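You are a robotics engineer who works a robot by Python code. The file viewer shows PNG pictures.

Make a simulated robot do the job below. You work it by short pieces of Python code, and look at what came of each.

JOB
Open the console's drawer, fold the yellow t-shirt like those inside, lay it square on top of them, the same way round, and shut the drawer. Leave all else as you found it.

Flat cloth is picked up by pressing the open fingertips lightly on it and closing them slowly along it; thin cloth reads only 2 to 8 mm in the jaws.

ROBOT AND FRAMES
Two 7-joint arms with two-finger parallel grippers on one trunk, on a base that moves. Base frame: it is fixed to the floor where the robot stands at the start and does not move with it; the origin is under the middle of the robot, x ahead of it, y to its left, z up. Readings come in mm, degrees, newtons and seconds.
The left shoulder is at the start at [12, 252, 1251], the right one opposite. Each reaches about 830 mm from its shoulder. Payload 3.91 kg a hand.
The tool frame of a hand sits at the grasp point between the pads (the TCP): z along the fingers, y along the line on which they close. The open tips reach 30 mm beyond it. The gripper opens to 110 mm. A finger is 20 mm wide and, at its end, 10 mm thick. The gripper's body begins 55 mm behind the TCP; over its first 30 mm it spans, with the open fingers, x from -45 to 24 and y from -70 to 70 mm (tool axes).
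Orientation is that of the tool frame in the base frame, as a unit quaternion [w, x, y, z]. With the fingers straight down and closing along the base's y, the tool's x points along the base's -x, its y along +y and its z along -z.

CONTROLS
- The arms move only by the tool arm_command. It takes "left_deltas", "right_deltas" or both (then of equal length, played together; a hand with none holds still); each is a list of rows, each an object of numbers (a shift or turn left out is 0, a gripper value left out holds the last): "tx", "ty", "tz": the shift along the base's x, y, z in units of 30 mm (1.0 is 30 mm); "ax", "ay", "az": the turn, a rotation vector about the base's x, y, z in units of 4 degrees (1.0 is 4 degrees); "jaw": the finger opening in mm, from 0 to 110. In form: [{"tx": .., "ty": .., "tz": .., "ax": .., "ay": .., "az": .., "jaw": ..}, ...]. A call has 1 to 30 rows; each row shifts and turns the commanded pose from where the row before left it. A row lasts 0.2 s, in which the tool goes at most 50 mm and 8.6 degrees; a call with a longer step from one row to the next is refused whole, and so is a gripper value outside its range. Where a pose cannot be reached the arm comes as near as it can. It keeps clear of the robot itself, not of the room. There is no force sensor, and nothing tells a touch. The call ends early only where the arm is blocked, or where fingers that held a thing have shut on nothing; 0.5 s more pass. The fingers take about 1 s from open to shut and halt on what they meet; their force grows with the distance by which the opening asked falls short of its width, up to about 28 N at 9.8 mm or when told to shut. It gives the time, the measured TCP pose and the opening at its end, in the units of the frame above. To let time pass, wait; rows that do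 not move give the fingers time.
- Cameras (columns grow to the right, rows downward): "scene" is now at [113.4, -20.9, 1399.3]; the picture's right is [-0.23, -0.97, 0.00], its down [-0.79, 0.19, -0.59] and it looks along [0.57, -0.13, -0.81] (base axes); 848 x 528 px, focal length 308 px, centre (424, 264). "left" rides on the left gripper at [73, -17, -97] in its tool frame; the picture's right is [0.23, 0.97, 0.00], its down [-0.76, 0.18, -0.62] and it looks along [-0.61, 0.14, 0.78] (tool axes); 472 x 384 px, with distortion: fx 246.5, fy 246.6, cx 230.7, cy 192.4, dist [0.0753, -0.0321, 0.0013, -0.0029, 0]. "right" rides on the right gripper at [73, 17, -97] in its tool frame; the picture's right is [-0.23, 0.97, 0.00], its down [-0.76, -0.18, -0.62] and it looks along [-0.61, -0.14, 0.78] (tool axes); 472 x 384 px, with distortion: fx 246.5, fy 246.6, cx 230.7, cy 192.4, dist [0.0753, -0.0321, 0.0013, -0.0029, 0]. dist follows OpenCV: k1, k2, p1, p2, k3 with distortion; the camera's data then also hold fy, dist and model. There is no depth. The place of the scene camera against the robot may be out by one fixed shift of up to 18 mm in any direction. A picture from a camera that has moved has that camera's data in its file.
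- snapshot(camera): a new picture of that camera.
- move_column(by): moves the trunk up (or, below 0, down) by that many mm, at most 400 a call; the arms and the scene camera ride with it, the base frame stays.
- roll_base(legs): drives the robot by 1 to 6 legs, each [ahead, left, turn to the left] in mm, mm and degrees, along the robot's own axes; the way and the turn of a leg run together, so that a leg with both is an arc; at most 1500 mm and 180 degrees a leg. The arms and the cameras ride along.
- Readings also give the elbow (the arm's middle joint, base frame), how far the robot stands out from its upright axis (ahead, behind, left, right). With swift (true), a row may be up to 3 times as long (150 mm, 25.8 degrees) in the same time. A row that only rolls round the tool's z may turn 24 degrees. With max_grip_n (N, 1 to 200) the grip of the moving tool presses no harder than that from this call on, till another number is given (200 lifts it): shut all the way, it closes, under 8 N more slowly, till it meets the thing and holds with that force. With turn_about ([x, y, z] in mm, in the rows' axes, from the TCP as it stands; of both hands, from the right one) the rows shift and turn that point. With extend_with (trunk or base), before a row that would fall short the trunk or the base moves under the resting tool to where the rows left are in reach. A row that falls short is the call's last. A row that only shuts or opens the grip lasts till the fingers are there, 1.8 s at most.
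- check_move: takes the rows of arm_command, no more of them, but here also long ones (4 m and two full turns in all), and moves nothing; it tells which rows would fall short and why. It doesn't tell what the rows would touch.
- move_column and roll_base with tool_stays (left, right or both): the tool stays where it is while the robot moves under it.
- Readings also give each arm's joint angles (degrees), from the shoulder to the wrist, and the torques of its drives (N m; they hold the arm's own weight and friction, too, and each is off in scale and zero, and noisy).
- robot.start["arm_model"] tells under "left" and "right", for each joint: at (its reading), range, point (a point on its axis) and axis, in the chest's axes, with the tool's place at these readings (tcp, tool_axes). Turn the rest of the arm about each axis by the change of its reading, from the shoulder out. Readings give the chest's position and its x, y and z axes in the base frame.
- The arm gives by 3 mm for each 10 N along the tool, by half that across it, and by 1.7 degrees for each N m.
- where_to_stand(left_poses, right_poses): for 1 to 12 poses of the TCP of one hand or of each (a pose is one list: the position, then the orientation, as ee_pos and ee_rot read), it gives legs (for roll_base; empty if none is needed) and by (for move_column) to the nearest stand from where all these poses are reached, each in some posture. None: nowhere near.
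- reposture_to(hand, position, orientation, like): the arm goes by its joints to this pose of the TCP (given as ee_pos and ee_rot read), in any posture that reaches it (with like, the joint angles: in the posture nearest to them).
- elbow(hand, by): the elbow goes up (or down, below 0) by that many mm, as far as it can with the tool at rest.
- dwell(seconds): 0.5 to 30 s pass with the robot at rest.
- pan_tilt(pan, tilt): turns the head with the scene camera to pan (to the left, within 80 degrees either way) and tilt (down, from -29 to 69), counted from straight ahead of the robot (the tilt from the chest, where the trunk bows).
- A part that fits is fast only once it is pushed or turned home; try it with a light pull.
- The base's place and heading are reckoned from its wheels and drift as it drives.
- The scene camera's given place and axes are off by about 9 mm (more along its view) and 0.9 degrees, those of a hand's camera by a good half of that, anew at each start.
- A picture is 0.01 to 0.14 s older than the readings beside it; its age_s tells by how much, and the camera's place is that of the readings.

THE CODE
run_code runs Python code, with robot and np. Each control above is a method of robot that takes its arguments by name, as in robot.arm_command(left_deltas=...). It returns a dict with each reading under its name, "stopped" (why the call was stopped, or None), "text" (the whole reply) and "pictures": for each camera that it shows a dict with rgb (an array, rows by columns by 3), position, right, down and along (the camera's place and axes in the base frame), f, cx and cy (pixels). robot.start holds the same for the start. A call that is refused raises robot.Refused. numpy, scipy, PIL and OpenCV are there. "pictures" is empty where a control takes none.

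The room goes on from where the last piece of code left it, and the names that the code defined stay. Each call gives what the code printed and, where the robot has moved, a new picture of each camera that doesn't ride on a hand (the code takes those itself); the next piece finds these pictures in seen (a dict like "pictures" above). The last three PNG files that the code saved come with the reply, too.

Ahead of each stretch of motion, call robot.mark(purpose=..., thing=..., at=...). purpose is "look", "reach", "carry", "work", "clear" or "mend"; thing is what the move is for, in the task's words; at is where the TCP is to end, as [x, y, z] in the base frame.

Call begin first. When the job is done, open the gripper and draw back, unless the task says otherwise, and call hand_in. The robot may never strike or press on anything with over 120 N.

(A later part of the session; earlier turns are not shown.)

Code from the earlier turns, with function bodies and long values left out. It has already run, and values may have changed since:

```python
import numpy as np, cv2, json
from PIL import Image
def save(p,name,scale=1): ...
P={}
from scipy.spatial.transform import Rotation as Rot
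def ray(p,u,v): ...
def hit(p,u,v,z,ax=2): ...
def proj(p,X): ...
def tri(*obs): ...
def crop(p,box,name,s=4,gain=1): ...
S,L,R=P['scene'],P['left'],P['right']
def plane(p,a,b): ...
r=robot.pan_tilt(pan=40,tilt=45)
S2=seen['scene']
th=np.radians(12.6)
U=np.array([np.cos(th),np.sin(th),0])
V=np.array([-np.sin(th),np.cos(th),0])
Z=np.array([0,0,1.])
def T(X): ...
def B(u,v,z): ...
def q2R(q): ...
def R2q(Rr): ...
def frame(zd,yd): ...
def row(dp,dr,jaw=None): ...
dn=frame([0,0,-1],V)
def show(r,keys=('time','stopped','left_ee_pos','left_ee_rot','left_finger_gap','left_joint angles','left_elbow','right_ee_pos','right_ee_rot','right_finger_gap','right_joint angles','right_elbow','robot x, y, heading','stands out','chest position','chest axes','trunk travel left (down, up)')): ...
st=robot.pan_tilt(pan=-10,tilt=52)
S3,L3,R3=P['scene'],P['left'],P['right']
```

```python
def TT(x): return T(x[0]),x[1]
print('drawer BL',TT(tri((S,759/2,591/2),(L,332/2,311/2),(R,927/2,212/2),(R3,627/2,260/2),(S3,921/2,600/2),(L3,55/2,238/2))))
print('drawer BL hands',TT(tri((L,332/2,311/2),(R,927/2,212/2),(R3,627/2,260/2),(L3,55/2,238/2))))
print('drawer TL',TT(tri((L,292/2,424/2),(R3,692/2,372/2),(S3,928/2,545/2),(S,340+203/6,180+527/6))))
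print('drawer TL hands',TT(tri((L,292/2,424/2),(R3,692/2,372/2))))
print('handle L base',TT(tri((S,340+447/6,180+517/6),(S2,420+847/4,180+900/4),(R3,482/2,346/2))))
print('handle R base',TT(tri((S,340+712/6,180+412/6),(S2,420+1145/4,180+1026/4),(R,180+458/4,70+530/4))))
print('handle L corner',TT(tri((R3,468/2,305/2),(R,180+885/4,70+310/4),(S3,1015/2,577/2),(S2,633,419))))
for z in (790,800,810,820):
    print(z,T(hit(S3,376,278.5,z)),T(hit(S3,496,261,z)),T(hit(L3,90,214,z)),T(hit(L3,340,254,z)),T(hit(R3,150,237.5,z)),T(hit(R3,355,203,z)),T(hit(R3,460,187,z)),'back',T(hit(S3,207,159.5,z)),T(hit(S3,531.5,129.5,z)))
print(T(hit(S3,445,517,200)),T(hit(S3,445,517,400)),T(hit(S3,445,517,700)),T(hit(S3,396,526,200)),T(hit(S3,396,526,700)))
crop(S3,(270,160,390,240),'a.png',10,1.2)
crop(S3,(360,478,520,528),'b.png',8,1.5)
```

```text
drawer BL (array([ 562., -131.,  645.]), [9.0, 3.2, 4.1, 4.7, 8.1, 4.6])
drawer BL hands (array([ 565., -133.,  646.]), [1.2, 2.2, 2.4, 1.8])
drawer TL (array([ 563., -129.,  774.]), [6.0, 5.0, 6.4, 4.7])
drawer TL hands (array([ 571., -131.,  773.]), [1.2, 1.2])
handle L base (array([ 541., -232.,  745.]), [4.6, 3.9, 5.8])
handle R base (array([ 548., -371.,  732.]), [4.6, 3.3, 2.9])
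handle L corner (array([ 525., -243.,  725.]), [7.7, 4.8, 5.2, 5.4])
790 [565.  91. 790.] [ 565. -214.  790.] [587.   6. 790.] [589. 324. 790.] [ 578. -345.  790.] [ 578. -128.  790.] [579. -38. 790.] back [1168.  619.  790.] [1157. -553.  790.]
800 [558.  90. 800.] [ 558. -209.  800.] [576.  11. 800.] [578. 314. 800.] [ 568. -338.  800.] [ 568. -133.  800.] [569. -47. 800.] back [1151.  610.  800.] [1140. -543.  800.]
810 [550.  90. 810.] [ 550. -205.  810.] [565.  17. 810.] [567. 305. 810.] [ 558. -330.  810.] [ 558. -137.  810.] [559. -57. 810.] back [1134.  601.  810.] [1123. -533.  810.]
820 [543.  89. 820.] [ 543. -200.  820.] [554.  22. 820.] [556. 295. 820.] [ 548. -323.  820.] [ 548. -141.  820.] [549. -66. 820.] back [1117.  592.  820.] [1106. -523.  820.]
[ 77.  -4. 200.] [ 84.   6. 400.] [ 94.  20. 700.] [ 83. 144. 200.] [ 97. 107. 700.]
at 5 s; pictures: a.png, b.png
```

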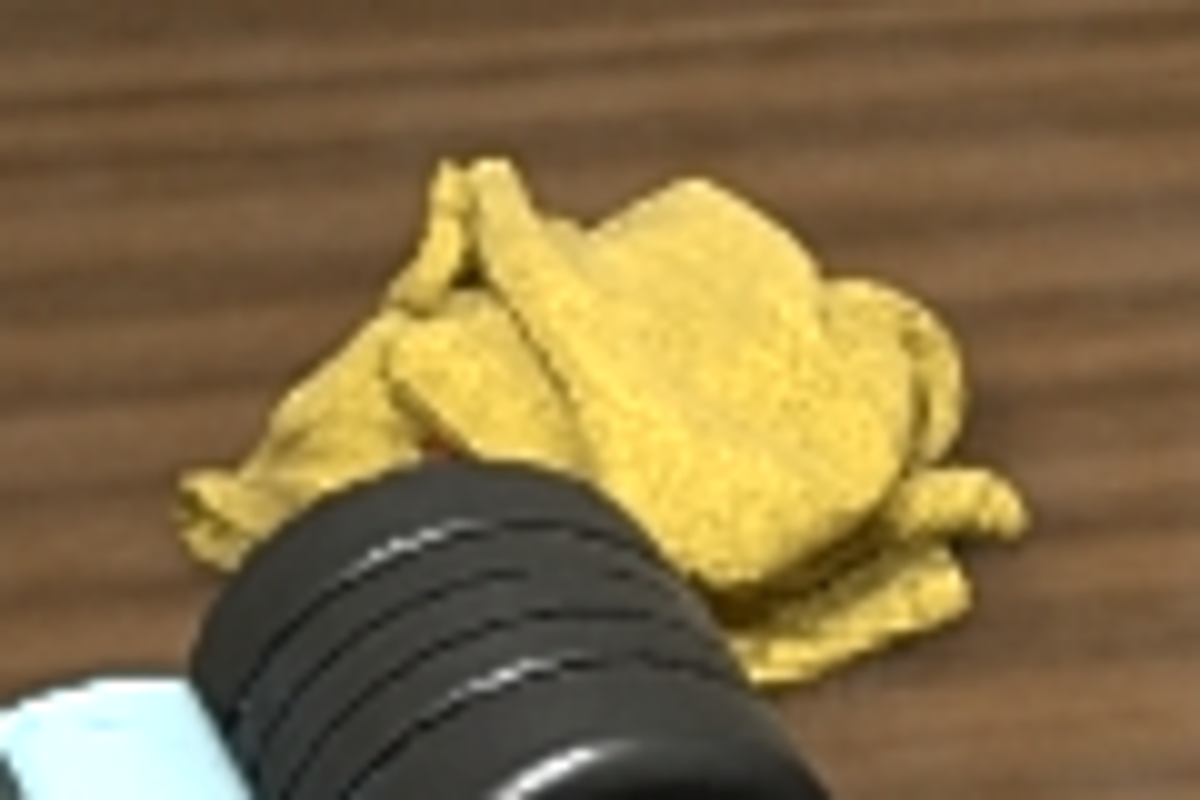

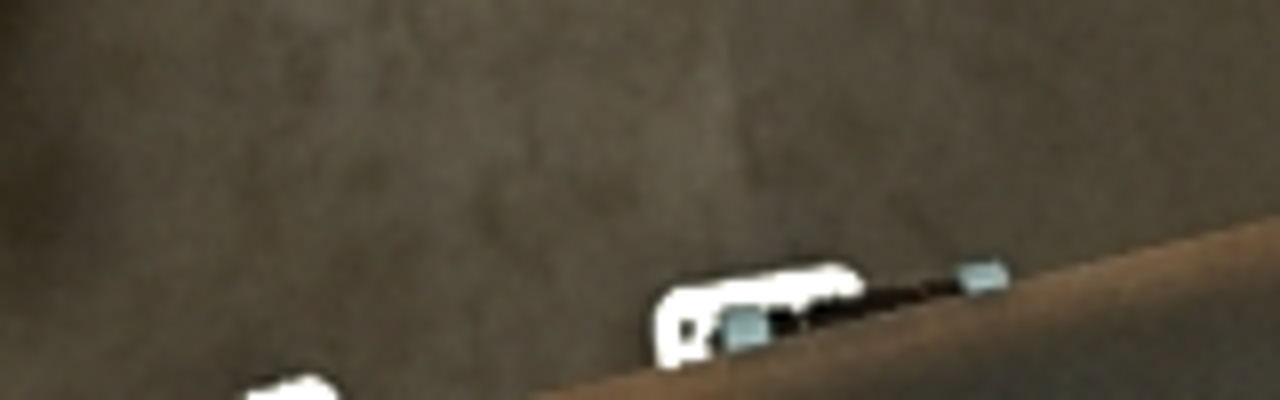

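```python
from scipy.interpolate import CubicSpline, PchipInterpolator
from scipy.spatial.transform import Slerp, RotationSpline
from scipy.optimize import least_squares
AM=robot.start['arm_model']
def fk(hand,q,s=None):
    s=s or st
    m=AM[hand];Rm=np.eye(3);t=np.zeros(3);pts=[]
    for i in range(7):
        p=np.array(m['point'][i]);a=np.array(m['axis'][i]);a=a/np.linalg.norm(a)
        pts.append(Rm@p+t)
        Ri=Rot.from_rotvec(a*np.radians(q[i]-m['at'][i])).as_matrix()
        t=t+Rm@(p-Ri@p);Rm=Rm@Ri
    C=np.array(s['chest axes']).T;c=np.array(s['chest position'])
    pos=C@(Rm@np.array(m['tcp'])+t)+c
    return pos,Rot.from_matrix(C@Rm@np.array(m['tool_axes']).T),[C@p+c for p in pts]
def ik(hand,pos,rot,q0,s=None):
    lo,hi=np.array(AM[hand]['range']).T;q0=np.clip(q0,lo+1,hi-1)
    def f(q):
        p,r,_=fk(hand,q,s);return np.r_[p-pos,200*(r*rot.inv()).as_rotvec(),0.02*(q-q0)]
    o=least_squares(f,q0,bounds=(lo,hi));return o.x,np.linalg.norm(o.fun[:6])
def cur(h): return np.array(st[h+'_ee_pos'],float),q2R(st[h+'_ee_rot'])
def ease(t): return 0.5*t+0.5*(3*t*t-2*t**3)
def sample(h,wps,n=None,vmax=40,wmax=7.0,start=None,smooth=True):
    """wps: list of (pos,rot or None,jaw or None). returns fn(t)->pos,rot,jaw and the rows needed"""
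    p0,r0=start or cur(h)
    ps=[p0];rs=[r0];js=[st[h+'_finger_gap']];anyj=False
    for w in wps:
        ps.append(np.array(w[0],float));rs.append(w[1] if len(w)>1 and w[1] is not None else rs[-1])
        j=w[2] if len(w)>2 else None
        anyj|=j is not None;js.append(j if j is not None else js[-1])
    d=[max(np.linalg.norm(ps[i+1]-ps[i])/vmax,np.degrees((rs[i+1]*rs[i].inv()).magnitude())/wmax,1e-3) for i in range(len(wps))]
    s=np.r_[0,np.cumsum(d)];tot=s[-1];s=s/tot
    fp=PchipInterpolator(s,np.array(ps)) if smooth else (lambda t:np.array([np.interp(t,s,np.array(ps)[:,k]) for k in range(3)]))
    fr=Slerp(s,Rot.concatenate(rs))
    return (lambda t:(fp(t),fr(min(max(t,0),1)),float(np.clip(np.interp(t,s,js),0,110)) if anyj else None)),tot
def mkrows(f,n):
    rows=[];p,r,_=f(0)
    for i in range(1,n+1):
        p2,r2,j=f(ease(i/n));rows.append(row(p2-p,r2*r.inv(),j));p,r=p2,r2
    return rows
def okrows(rows):
    return all(30*np.linalg.norm([x['tx'],x['ty'],x['tz']])<49.5 and 4*np.linalg.norm([x['ax'],x['ay'],x['az']])<8.5 for x in rows)
def plan(left=None,right=None,n=None,**k):
    fs={h:sample(h,w,**k) for h,w in(('left',left),('right',right)) if w}
    n=n or max(2,int(np.ceil(max(v[1] for v in fs.values())*1.1)))
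    while True:
        out={h+'_deltas':mkrows(v[0],n) for h,v in fs.items()}
        if all(okrows(x) for x in out.values()): return out
        n+=1
def check(pl):
    n=len(next(iter(pl.values())))
    if n>30:
        k=int(np.ceil(n/30));o={}
        for h,rows in pl.items():
            o[h]=[]
            for i in range(0,n,k):
                dp=np.zeros(3);dr=Rot.identity()
                for x in rows[i:i+k]:
                    dp+=30*np.array([x['tx'],x['ty'],x['tz']]);dr=Rot.from_rotvec(np.radians(4*np.array([x['ax'],x['ay'],x['az']])))*dr
                o[h].append(row(dp,dr))
        pl=o
    return n,robot.check_move(**pl)['text']
def run(pl,**k):
    global st
    n=len(next(iter(pl.values())))
    for i in range(0,n,30):
        st=robot.arm_command(**{h:v[i:i+30] for h,v in pl.items()},**k)
        if st['stopped']: print('STOPPED',st['stopped']);break
        if 'short' in st['text']: print(st['text']);break
    return st
def brief():
    print('t',st['time'],'stopped',st['stopped'],'chest',T(st['chest position']),'base',st['robot x, y, heading'])
    for h in('left','right'):
        p,r=cur(h);M=r.as_matrix()
        print(h,np.array([p@U,p@V,p[2]]).round(1),'z',np.array([M[:,2]@U,M[:,2]@V,M[2,2]]).round(2),'y',np.array([M[:,1]@U,M[:,1]@V,M[2,1]]).round(2),'gap',st[h+'_finger_gap'],'elb',T(st[h+'_elbow']),'q',st[h+'_joint angles'],'tq',st[h+'_joint torques'])
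def snap(c): return robot.snapshot(camera=c)['pictures'][c]
print(fk('right',st['right_joint angles'])[0],st['right_ee_pos'])
for a in (35,45):
  ar=np.radians(a);zt=np.cos(ar)*U-np.sin(ar)*Z;yt=np.sin(ar)*U+np.cos(ar)*Z
  for sg in(1,-1):
    Rh=frame(zt,sg*yt);H=B(530,-305,718)
    wps=[(H-90*zt,Rh,36),(H-12*zt,),(H-12*zt-300*U,)]
    print(a,sg,check(plan(right=wps)))
    f,_=sample('right',wps);q=np.array(st['right_joint angles'])
    for t in np.linspace(0,1,21):
        p,r_,_=f(t);q,e=ik('right',p,r_,q)
        if round(t*20)%5==0: print('  ',T(p),q.round(),round(e,1),T(fk('right',q)[2][3]))
```

```text
[ 504.81069319 -119.49320874  877.56801066] [504.8, -119.6, 877.4]
35 1 (29, 'every row is in reach')
   [ 467. -227.  877.] [ 48.  38. -43.  90.  52. -97.  33.] 0.0 [ 195. -373. 1049.]
   [ 454. -288.  856.] [ 23.  48. -23. 100.  51. -69.  57.] 0.0 [  90. -420. 1031.]
   [ 454. -304.  801.] [  4.  32.  -5.  98.  31. -42.  80.] 0.0 [  11. -353.  964.]
   [ 513. -305.  725.] [ 15.  18.  -4.  71.  25. -21.  82.] 0.0 [  67. -281.  937.]
   [ 220. -305.  725.] [-35.  19.   6. 105.  25.  -6.  84.] 0.0 [-190. -292. 1007.]
35 -1 (29, 'every row is in reach')
   [ 467. -227.  877.] [ 48.  38. -43.  90.  52. -97.  33.] 0.0 [ 195. -373. 1049.]
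   [ 454. -288.  856.] [ 41.  53. -52. 105.  33. -77.  11.] 0.0 [ 139. -433. 1072.]
   [ 454. -304.  801.] [ 32.  58. -61. 101.  -1. -46.   1.] 0.0 [  98. -449. 1071.]
   [ 513. -305.  725.] [ 33.  43. -60.  71. -26. -21.   3.] 0.0 [ 125. -392. 1018.]
   [ 220. -305.  725.] [-10.  62. -55. 105. -65. -46.  35.] 0.0 [ -34. -465. 1079.]
45 1 (26, 'every row is in reach')
   [ 467. -227.  877.] [ 48.  38. -43.  90.  52. -97.  33.] 0.0 [ 195. -373. 1049.]
   [ 456. -286.  860.] [ 27.  47. -25.  99.  51. -74.  59.] 0.0 [ 104. -416. 1032.]
   [ 461. -303.  809.] [ 10.  35. -10.  98.  31. -53.  87.] 0.0 [  38. -368.  975.]
   [ 511. -305.  726.] [ 17.  21.  -8.  73.  21. -34.  92.] 0.0 [  80. -299.  946.]
   [ 222. -305.  726.] [-34.  21.   6. 110.  17. -22.  95.] 0.0 [-184. -304. 1008.]
45 -1 (26, 'every row is in reach')
   [ 467. -227.  877.] [ 48.  38. -43.  90.  52. -97.  33.] 0.0 [ 195. -373. 1049.]
   [ 456. -286.  860.] [ 42.  52. -51. 103.  38. -79.   6.] 0.0 [ 145. -431. 1074.]
   [ 461. -303.  810.] [ 36.  58. -60. 101.  16. -49. -13.] 0.0 [ 111. -450. 1079.]
   [ 512. -305.  726.] [ 39.  46. -65.  73.   5. -25. -22.] 0.0 [ 142. -401. 1036.]
   [ 222. -305.  726.] [-10.  65. -51. 110. -45. -41.  19.] 0.0 [ -30. -473. 1092.]
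at 5 s; pictures: scene
```

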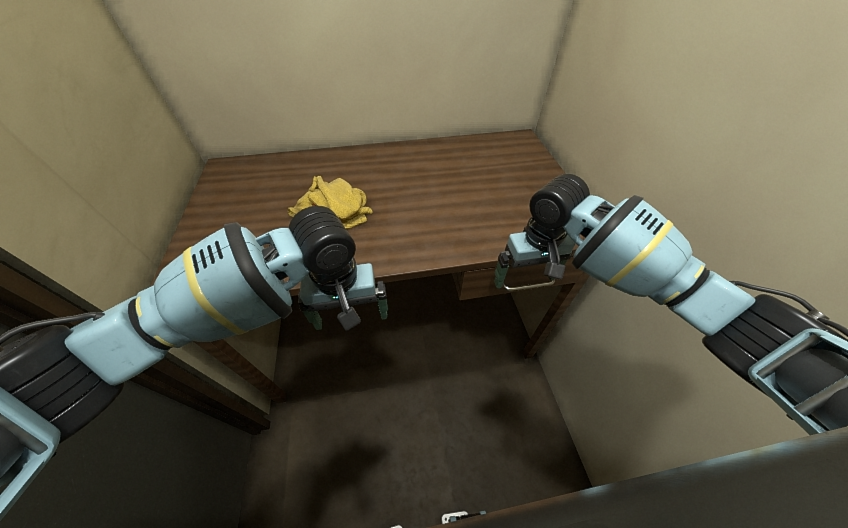

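```python
ar=np.radians(38);zt=np.cos(ar)*U-np.sin(ar)*Z;yt=np.sin(ar)*U+np.cos(ar)*Z
Rh=frame(zt,yt);H=B(530,-305,718)
robot.mark(purpose='reach',thing="drawer's handle",at=list(H-12*zt))
run(plan(right=[(H-85*zt,Rh,40)]));brief()
R4=snap('right');S4=snap('scene');save(R4,'right.png',2);crop(S4,(420,200,640,380),'a.png',5,1.4)
```

```text
t 8.8 stopped None chest [  -8.   71. 1255.] base [-13.8, 66.3, 12.3]
left [427.6 136.4 904.5] z [ 0. -0. -1.] y [ 0.  1. -0.] gap 109.9 elb [ 287.  412. 1082.] q [66.2, 20.9, -73.3, 94.3, 59.4, -94.8, 67.6] tq [17.42, -2.03, 7.85, 6.18, 0.19, -0.11, -0.16]
right [ 462.7 -304.7  769.8] z [ 0.79 -0.   -0.61] y [ 0.61 -0.    0.79] gap 39.1 elb [   9. -302.  940.] q [4.0, 21.4, -1.6, 91.5, 18.6, -33.2, 93.4] tq [7.22, 8.11, 2.84, 6.36, -0.19, 0.6, 0.27]
at 9 s; pictures: scene, right.png, a.png
```

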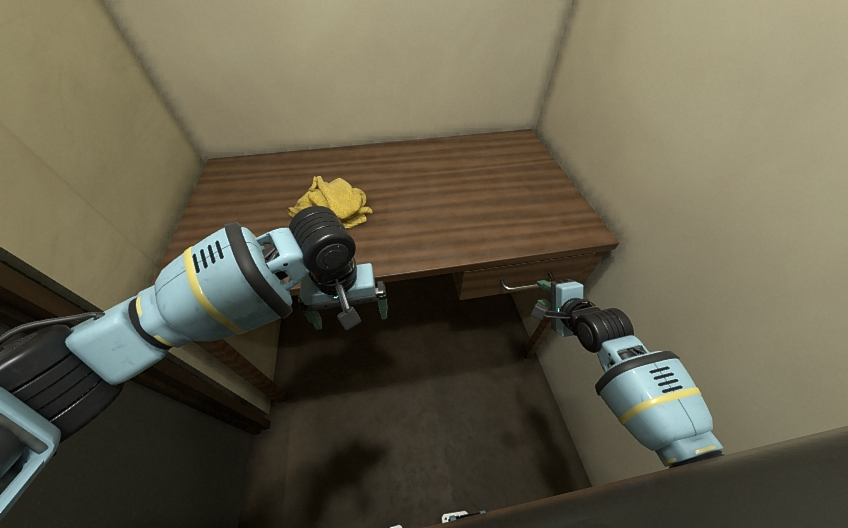

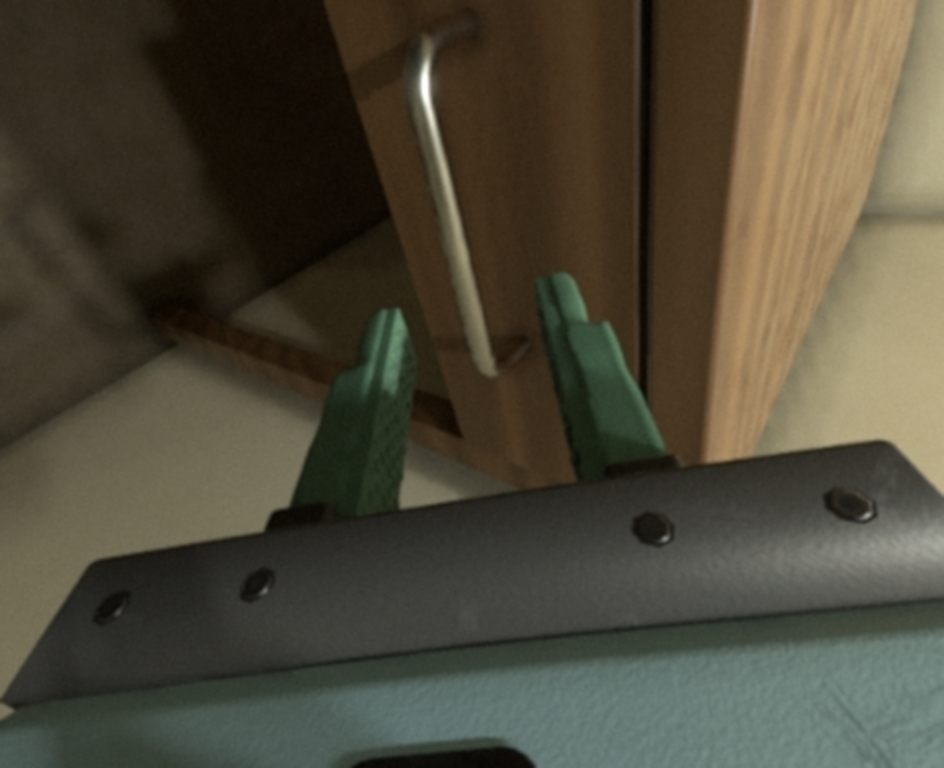

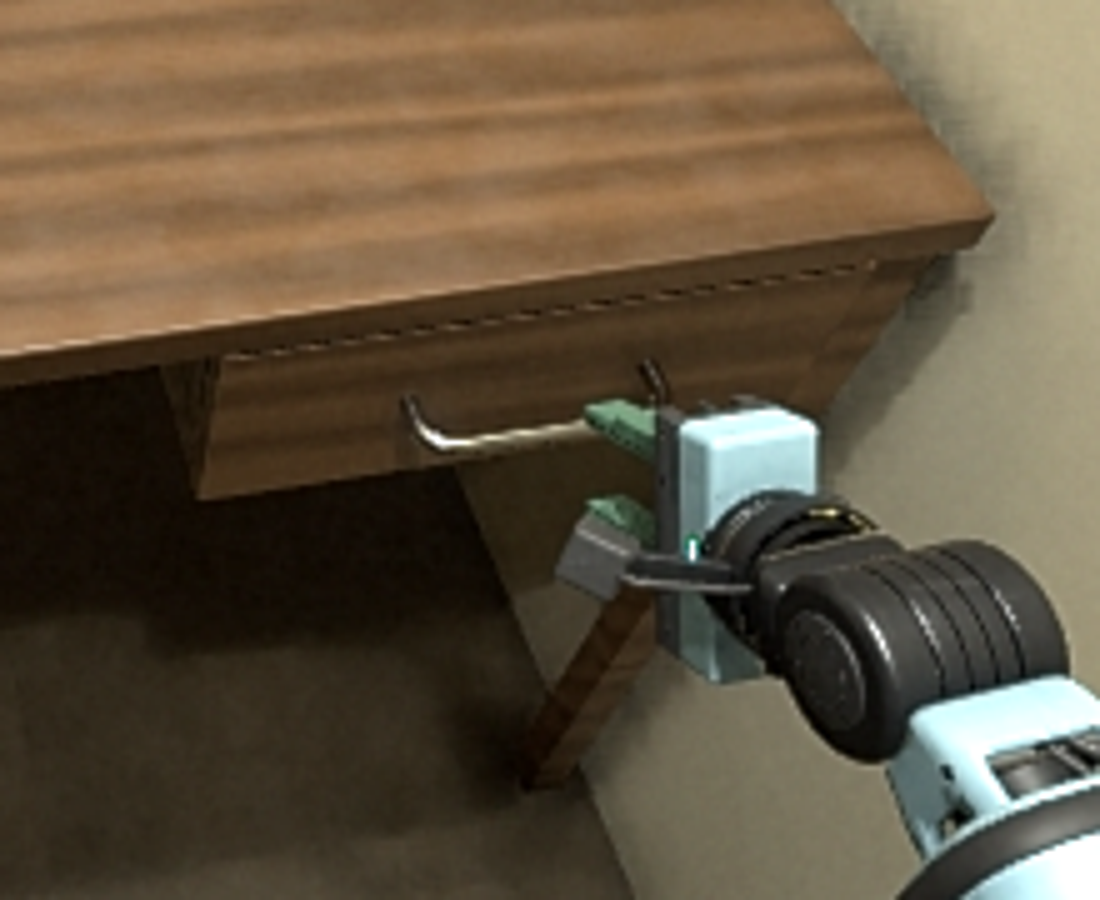

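```python
print('L base',TT(tri((R3,482/2,346/2),(R4,470/2,26/2))))
print('R base',TT(tri((R,180+458/4,70+530/4),(R4,526/2,344/2))))
print('L corner',TT(tri((R3,468/2,305/2),(R4,420/2,52/2))))
print('R corner',TT(tri((R,180+441/4,70+465/4),(R4,492/2,372/2))))
def line(*pl,v=-305):
    A=[p[0] for p in pl]+[V*1e3];b=[p[1] for p in pl]+[v*1e3]
    X=np.linalg.lstsq(np.array(A),np.array(b),rcond=None)[0];return np.array([X@U,X@V,X[2]]).round(1),[round(p[0]@X-p[1],1) for p in pl]
print('bar',line(plane(R3,(300/2,331/2),(440/2,305/2)),plane(R4,(422/2,110/2),(482/2,355/2))))
print('top edge',line(plane(R3,(300/2,474/2),(710/2,406/2)),plane(R4,(753/2,5/2),(708/2,450/2))))
print('gap',line(plane(R3,(300/2,438/2),(690/2,372/2)),plane(R4,(646/2,5/2),(642/2,380/2))))
def tips(h,s=None):
    s=s or st
    p=np.array(s[h+'_ee_pos']);M=q2R(s[h+'_ee_rot']).as_matrix();g=s[h+'_finger_gap']/2
    return np.array([p+M@np.array([x,sg*(g+dy),30]) for sg in(-1,1) for x,dy in((10,0),(-10,0),(-10,10),(10,10))])
def over(p,pts,box,name,s=6,gain=1.3):
    a=np.clip(p['rgb'].astype(float)*gain,0,255).astype(np.uint8)
    im=np.array(Image.fromarray(a).crop(box).resize(((box[2]-box[0])*s,(box[3]-box[1])*s),Image.BICUBIC))
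    for x,y in proj(p,pts):
        cv2.circle(im,(int((x+.5-box[0])*s),int((y+.5-box[1])*s)),3,(255,0,0),-1)
    Image.fromarray(im).save(name)
L4=snap('left');st4=st
over(R4,tips('right'),(150,110,350,270),'a.png');over(L4,tips('left'),(80,90,380,240),'b.png',4)
over(S4,np.r_[tips('right'),tips('left')],(290,260,570,340),'c.png',6,2)
```

```text
L base (array([ 574., -242.,  705.]), [3.5, 3.5])
R base (array([ 562., -375.,  717.]), [2.3, 2.3])
L corner (array([ 539., -243.,  711.]), [3.2, 3.2])
R corner (array([ 533., -371.,  716.]), [2.1, 2.1])
bar (array([ 534.6, -305. ,  709.6]), [np.float64(-0.0), np.float64(0.0)])
top edge (array([ 566.4, -305. ,  800.9]), [np.float64(-0.0), np.float64(-0.0)])
gap (array([ 566.9, -305. ,  772.6]), [np.float64(-0.0), np.float64(0.0)])
at 9 s; pictures: a.png, b.png, c.png
```

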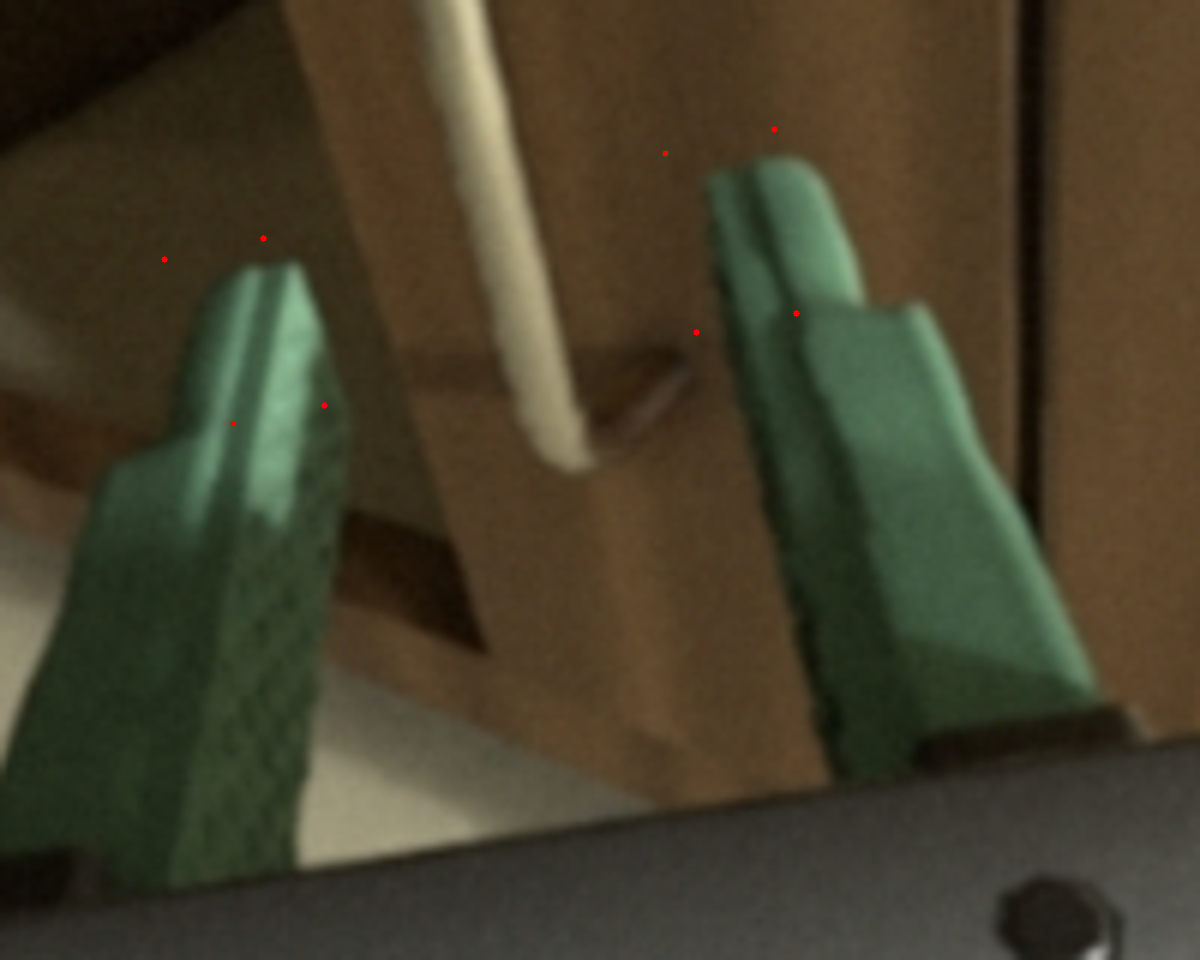

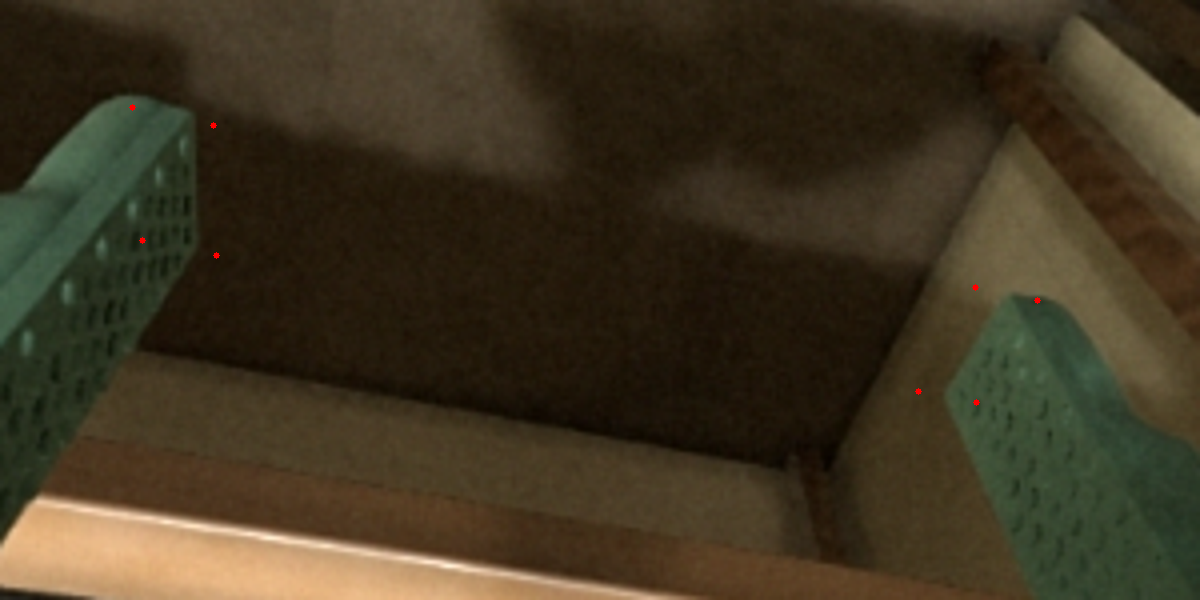

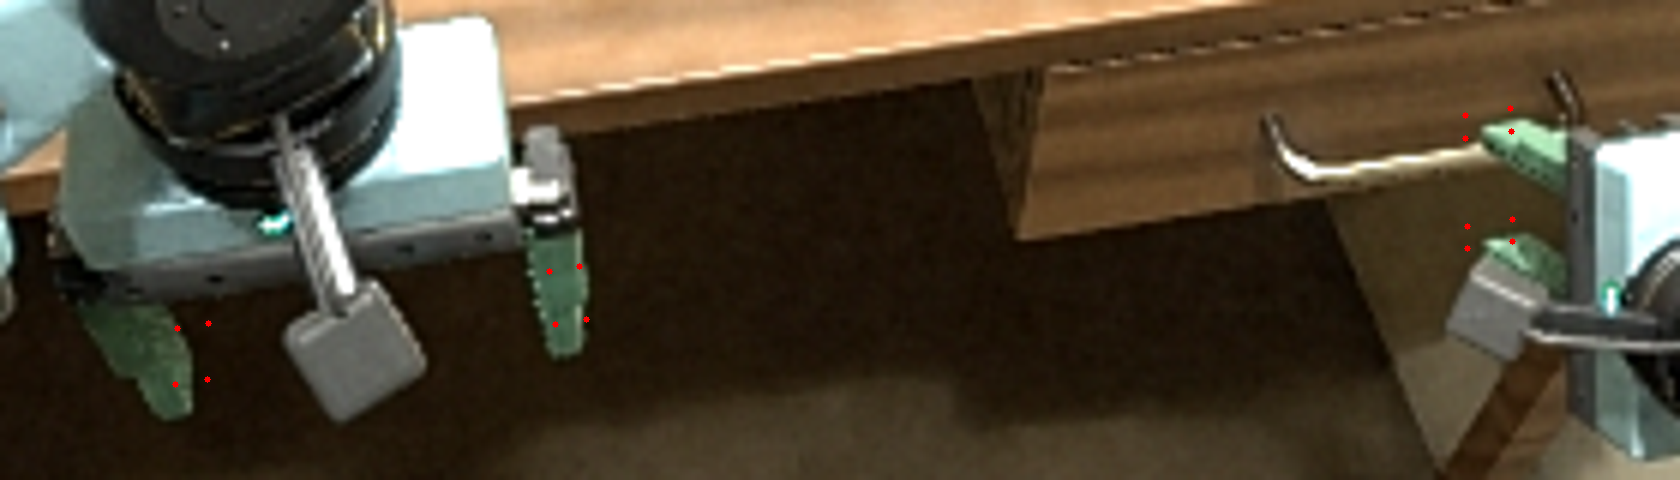

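```python
H=B(533.5,-306,708)
run(plan(right=[(H-15*zt,Rh,28)],vmax=18));brief()
R5=snap('right');save(R5,'right.png',2)
```

```text
t 10.2 stopped None chest [  -8.   71. 1255.] base [-13.8, 66.3, 12.3]
left [427.8 136.4 904.7] z [ 0. -0. -1.] y [ 0.  1. -0.] gap 109.9 elb [ 287.  412. 1082.] q [66.2, 20.9, -73.3, 94.3, 59.4, -94.8, 67.6] tq [16.81, -1.85, 7.89, 5.86, 0.25, 0.0, -0.1]
right [ 523.  -306.4  717.1] z [ 0.79  0.01 -0.61] y [0.61 0.   0.79] gap 28.1 elb [  85. -293.  945.] q [18.1, 20.2, -8.8, 66.9, 24.1, -21.8, 87.5] tq [9.91, 7.66, 2.83, 6.5, -0.23, 0.57, 0.26]
at 10 s; pictures: scene, right.png
```

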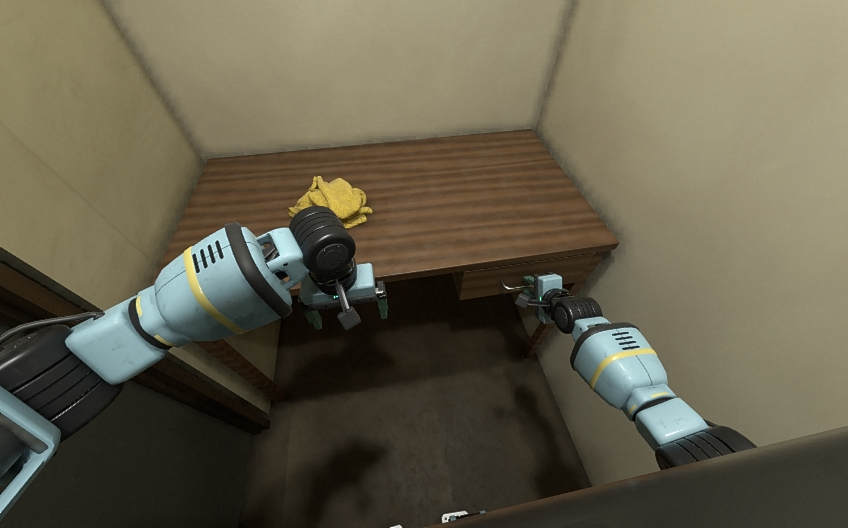

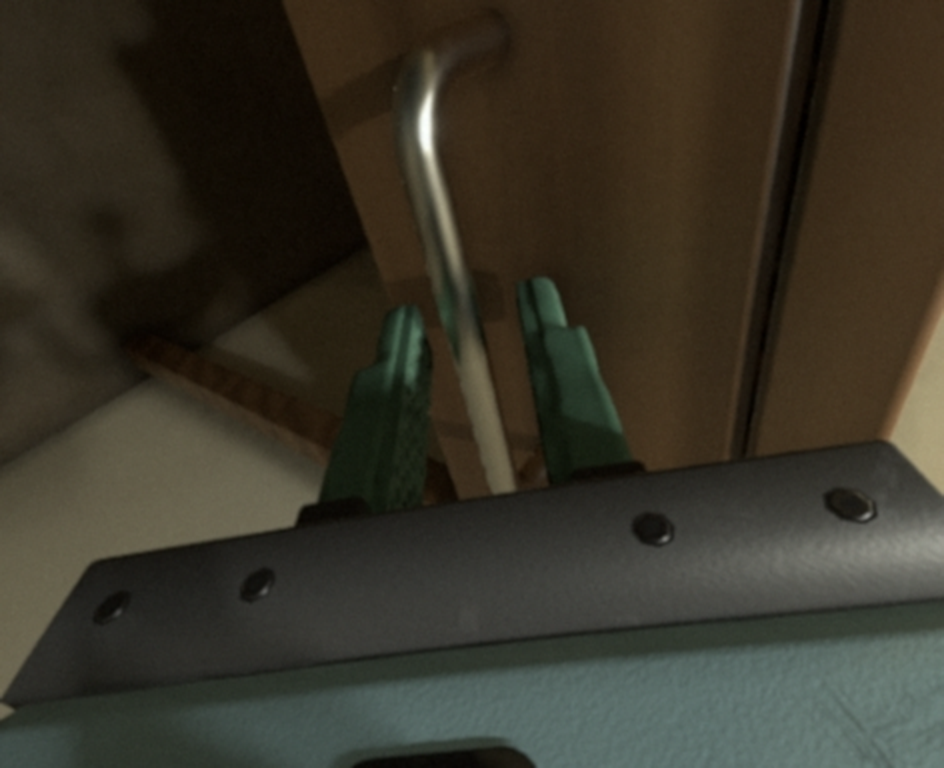

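```python
pl5=plane(R5,(420/2,170/2),(502/2,485/2))
b=line(plane(R3,(300/2,331/2),(440/2,305/2)),pl5);print(b)
p,r_=cur('right');print('in tool',r_.inv().apply(B(*b[0])-p))
print('L base',TT(tri((R4,470/2,26/2),(R5,497/2,30/2),(R3,482/2,346/2))))
rows=[row(-1.0*yt+1.0*zt,Rot.identity(),14),row(-1.0*yt+1.0*zt,Rot.identity(),0),dict(jaw=0)]
run({'right_deltas':rows});brief()
R6=snap('right');save(R6,'right.png',2)
```

```text
(array([ 534.6, -305. ,  709.7]), [np.float64(-0.0), np.float64(-0.0)])
in tool [ 1.28824255  1.27085089 13.73748885]
L base (array([ 573., -242.,  707.]), [2.7, 1.6, 4.3])
t 10.9 stopped None chest [  -8.   71. 1255.] base [-13.9, 66.3, 12.3]
left [427.3 136.6 905. ] z [ 0.   -0.01 -1.  ] y [ 0.    1.   -0.01] gap 109.9 elb [ 287.  412. 1082.] q [66.2, 20.9, -73.3, 94.3, 59.4, -94.8, 67.6] tq [16.82, -2.05, 7.86, 5.47, 0.22, 0.01, -0.14]
right [ 522.2 -306.2  716.4] z [ 0.78  0.01 -0.62] y [ 0.62 -0.    0.78] gap 10.8 elb [  86. -292.  946.] q [18.3, 20.1, -8.8, 66.6, 24.3, -22.2, 87.5] tq [10.26, 7.55, 2.34, 6.2, -0.34, 0.4, 0.09]
at 11 s; pictures: scene, right.png
```

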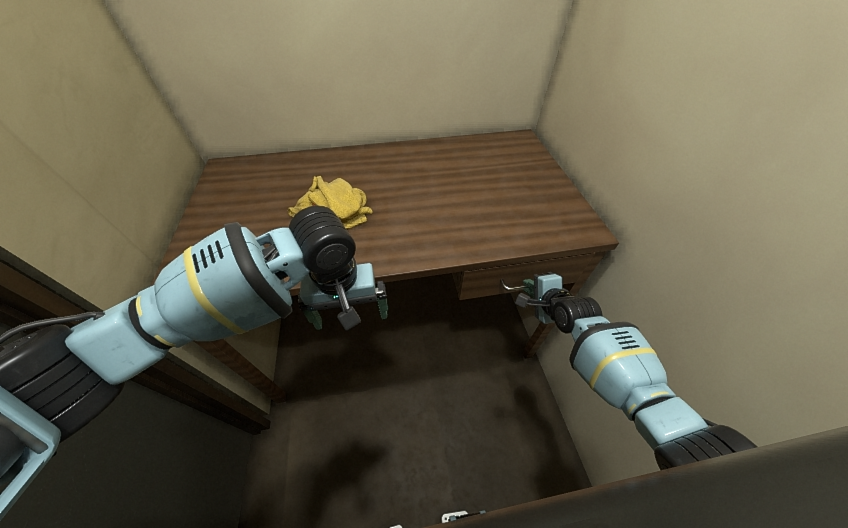

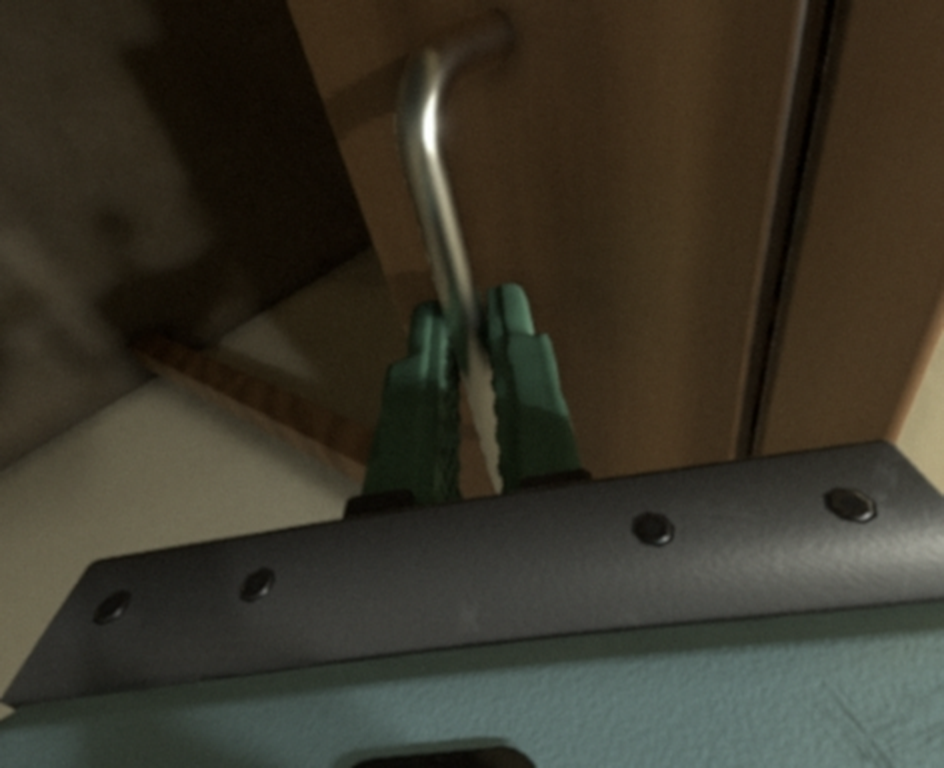

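```python
p,r_=cur('right');Hshut=p.copy()
robot.mark(purpose='work',thing="console's drawer (pull open)",at=list(p-220*U))
run(plan(right=[(p-220*U,)],vmax=16));brief()
S6=snap('scene');R6=snap('right');save(R6,'right.png',2);crop(S6,(420,220,700,460),'a.png',5,1.4)
```

```text
t 14.5 stopped None chest [  -7.   71. 1254.] base [-13.8, 66.3, 12.3]
left [427.9 136.9 904.4] z [ 0.   -0.01 -1.  ] y [ 0.    1.   -0.01] gap 109.9 elb [ 288.  413. 1082.] q [66.4, 21.0, -73.3, 94.5, 59.4, -94.9, 67.6] tq [17.14, -2.24, 7.74, 6.13, 0.24, -0.05, -0.13]
right [ 306.1 -303.8  716.5] z [ 0.79  0.   -0.62] y [ 0.62 -0.01  0.79] gap 10.8 elb [-123. -295.  967.] q [-20.7, 20.0, 2.8, 99.6, 19.5, -17.4, 91.0] tq [-4.35, 8.25, 4.43, 3.11, -0.9, -0.24, -0.01]
at 15 s; pictures: scene, right.png, a.png
```

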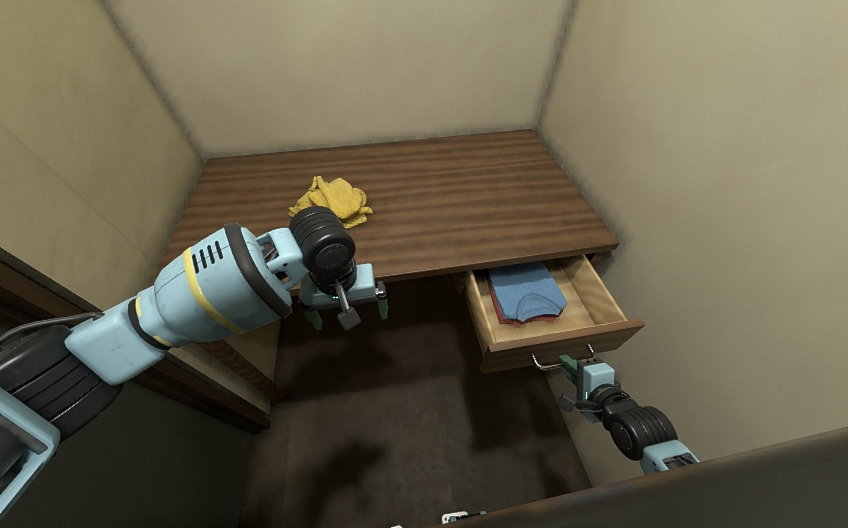

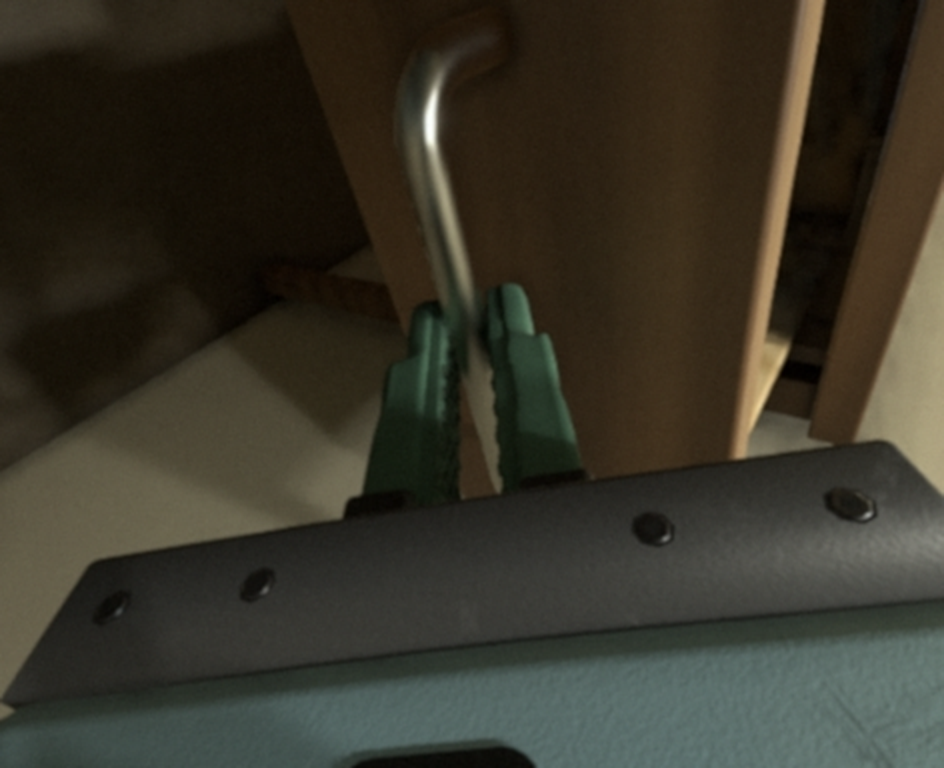

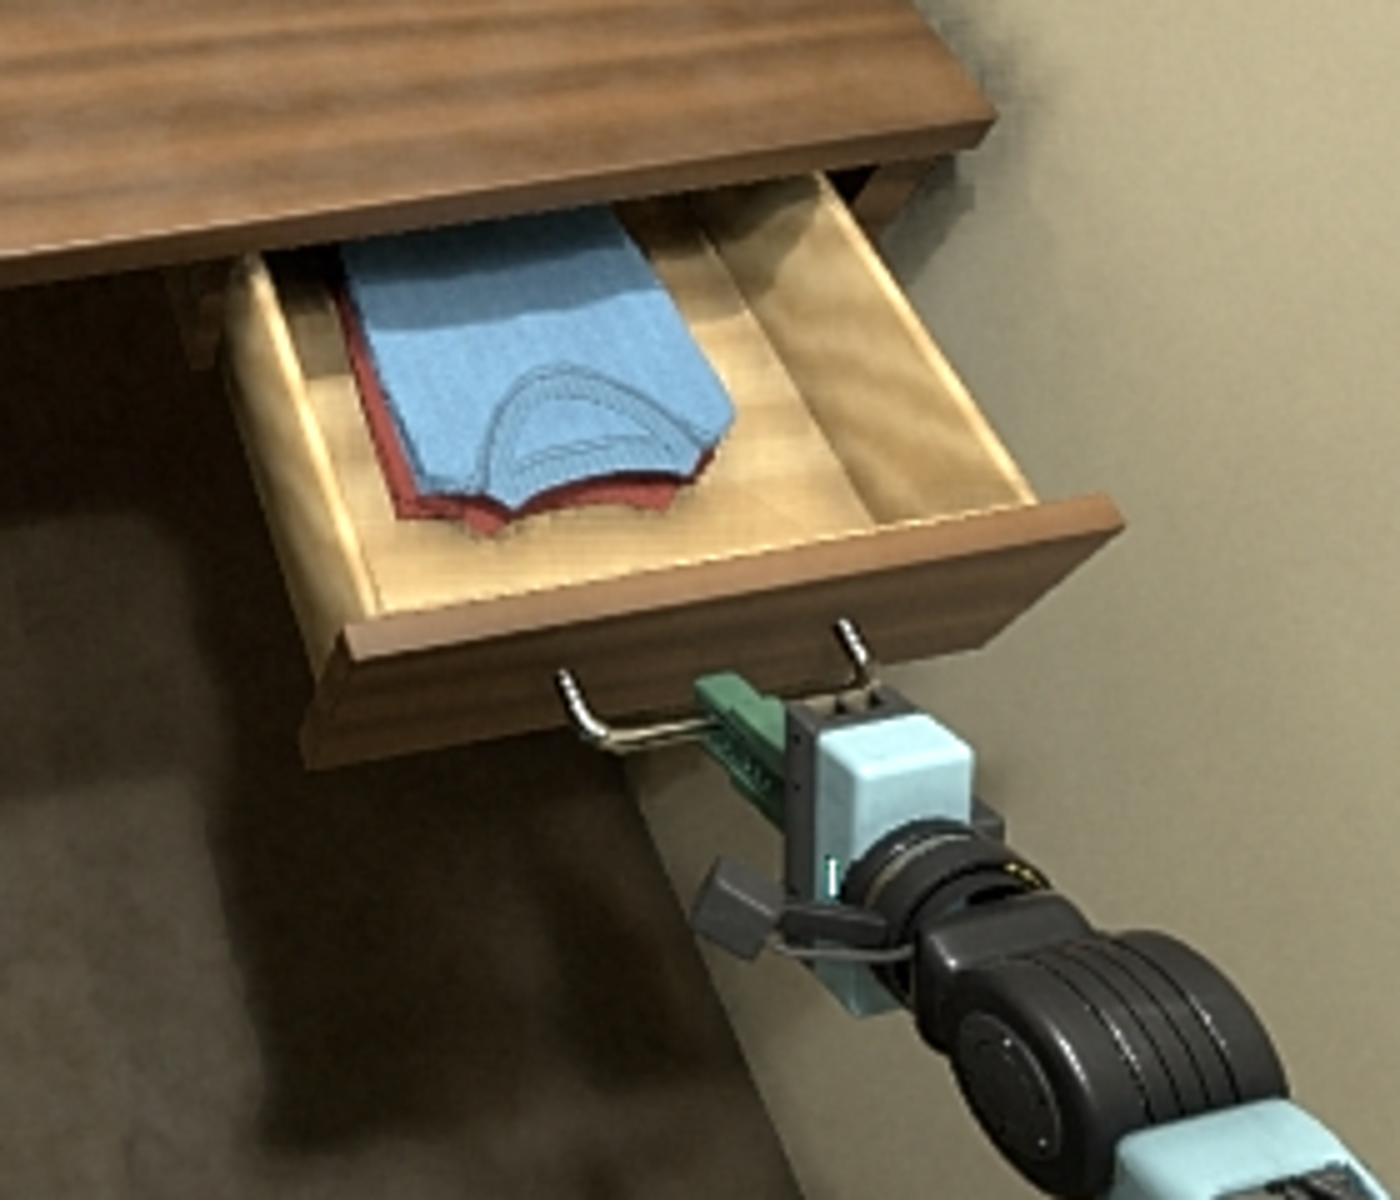

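```python
p,r_=cur('right')
robot.mark(purpose='work',thing="console's drawer (pull open)",at=list(p-90*U))
run(plan(right=[(p-90*U,)],vmax=11));brief()
S7=snap('scene');R7=snap('right');save(R7,'right.png',2);crop(S7,(420,230,700,470),'a.png',5,1.4)
```

```text
t 16.8 stopped None chest [  -7.   71. 1254.] base [-13.8, 66.3, 12.3]
left [427.9 137.1 904.4] z [ 0.   -0.01 -1.  ] y [ 0.    1.   -0.01] gap 109.9 elb [ 288.  413. 1082.] q [66.4, 21.0, -73.3, 94.5, 59.4, -94.9, 67.6] tq [17.04, -2.12, 8.05, 5.77, 0.24, -0.03, -0.15]
right [ 216.7 -302.9  716.3] z [ 0.79  0.   -0.61] y [ 0.61 -0.01  0.79] gap 10.8 elb [-188. -295. 1007.] q [-34.8, 19.7, 4.8, 104.6, 20.8, -8.6, 89.7] tq [-7.99, 8.25, 5.06, 2.28, -0.44, -0.12, 0.1]
at 17 s; pictures: scene, right.png, a.png
```

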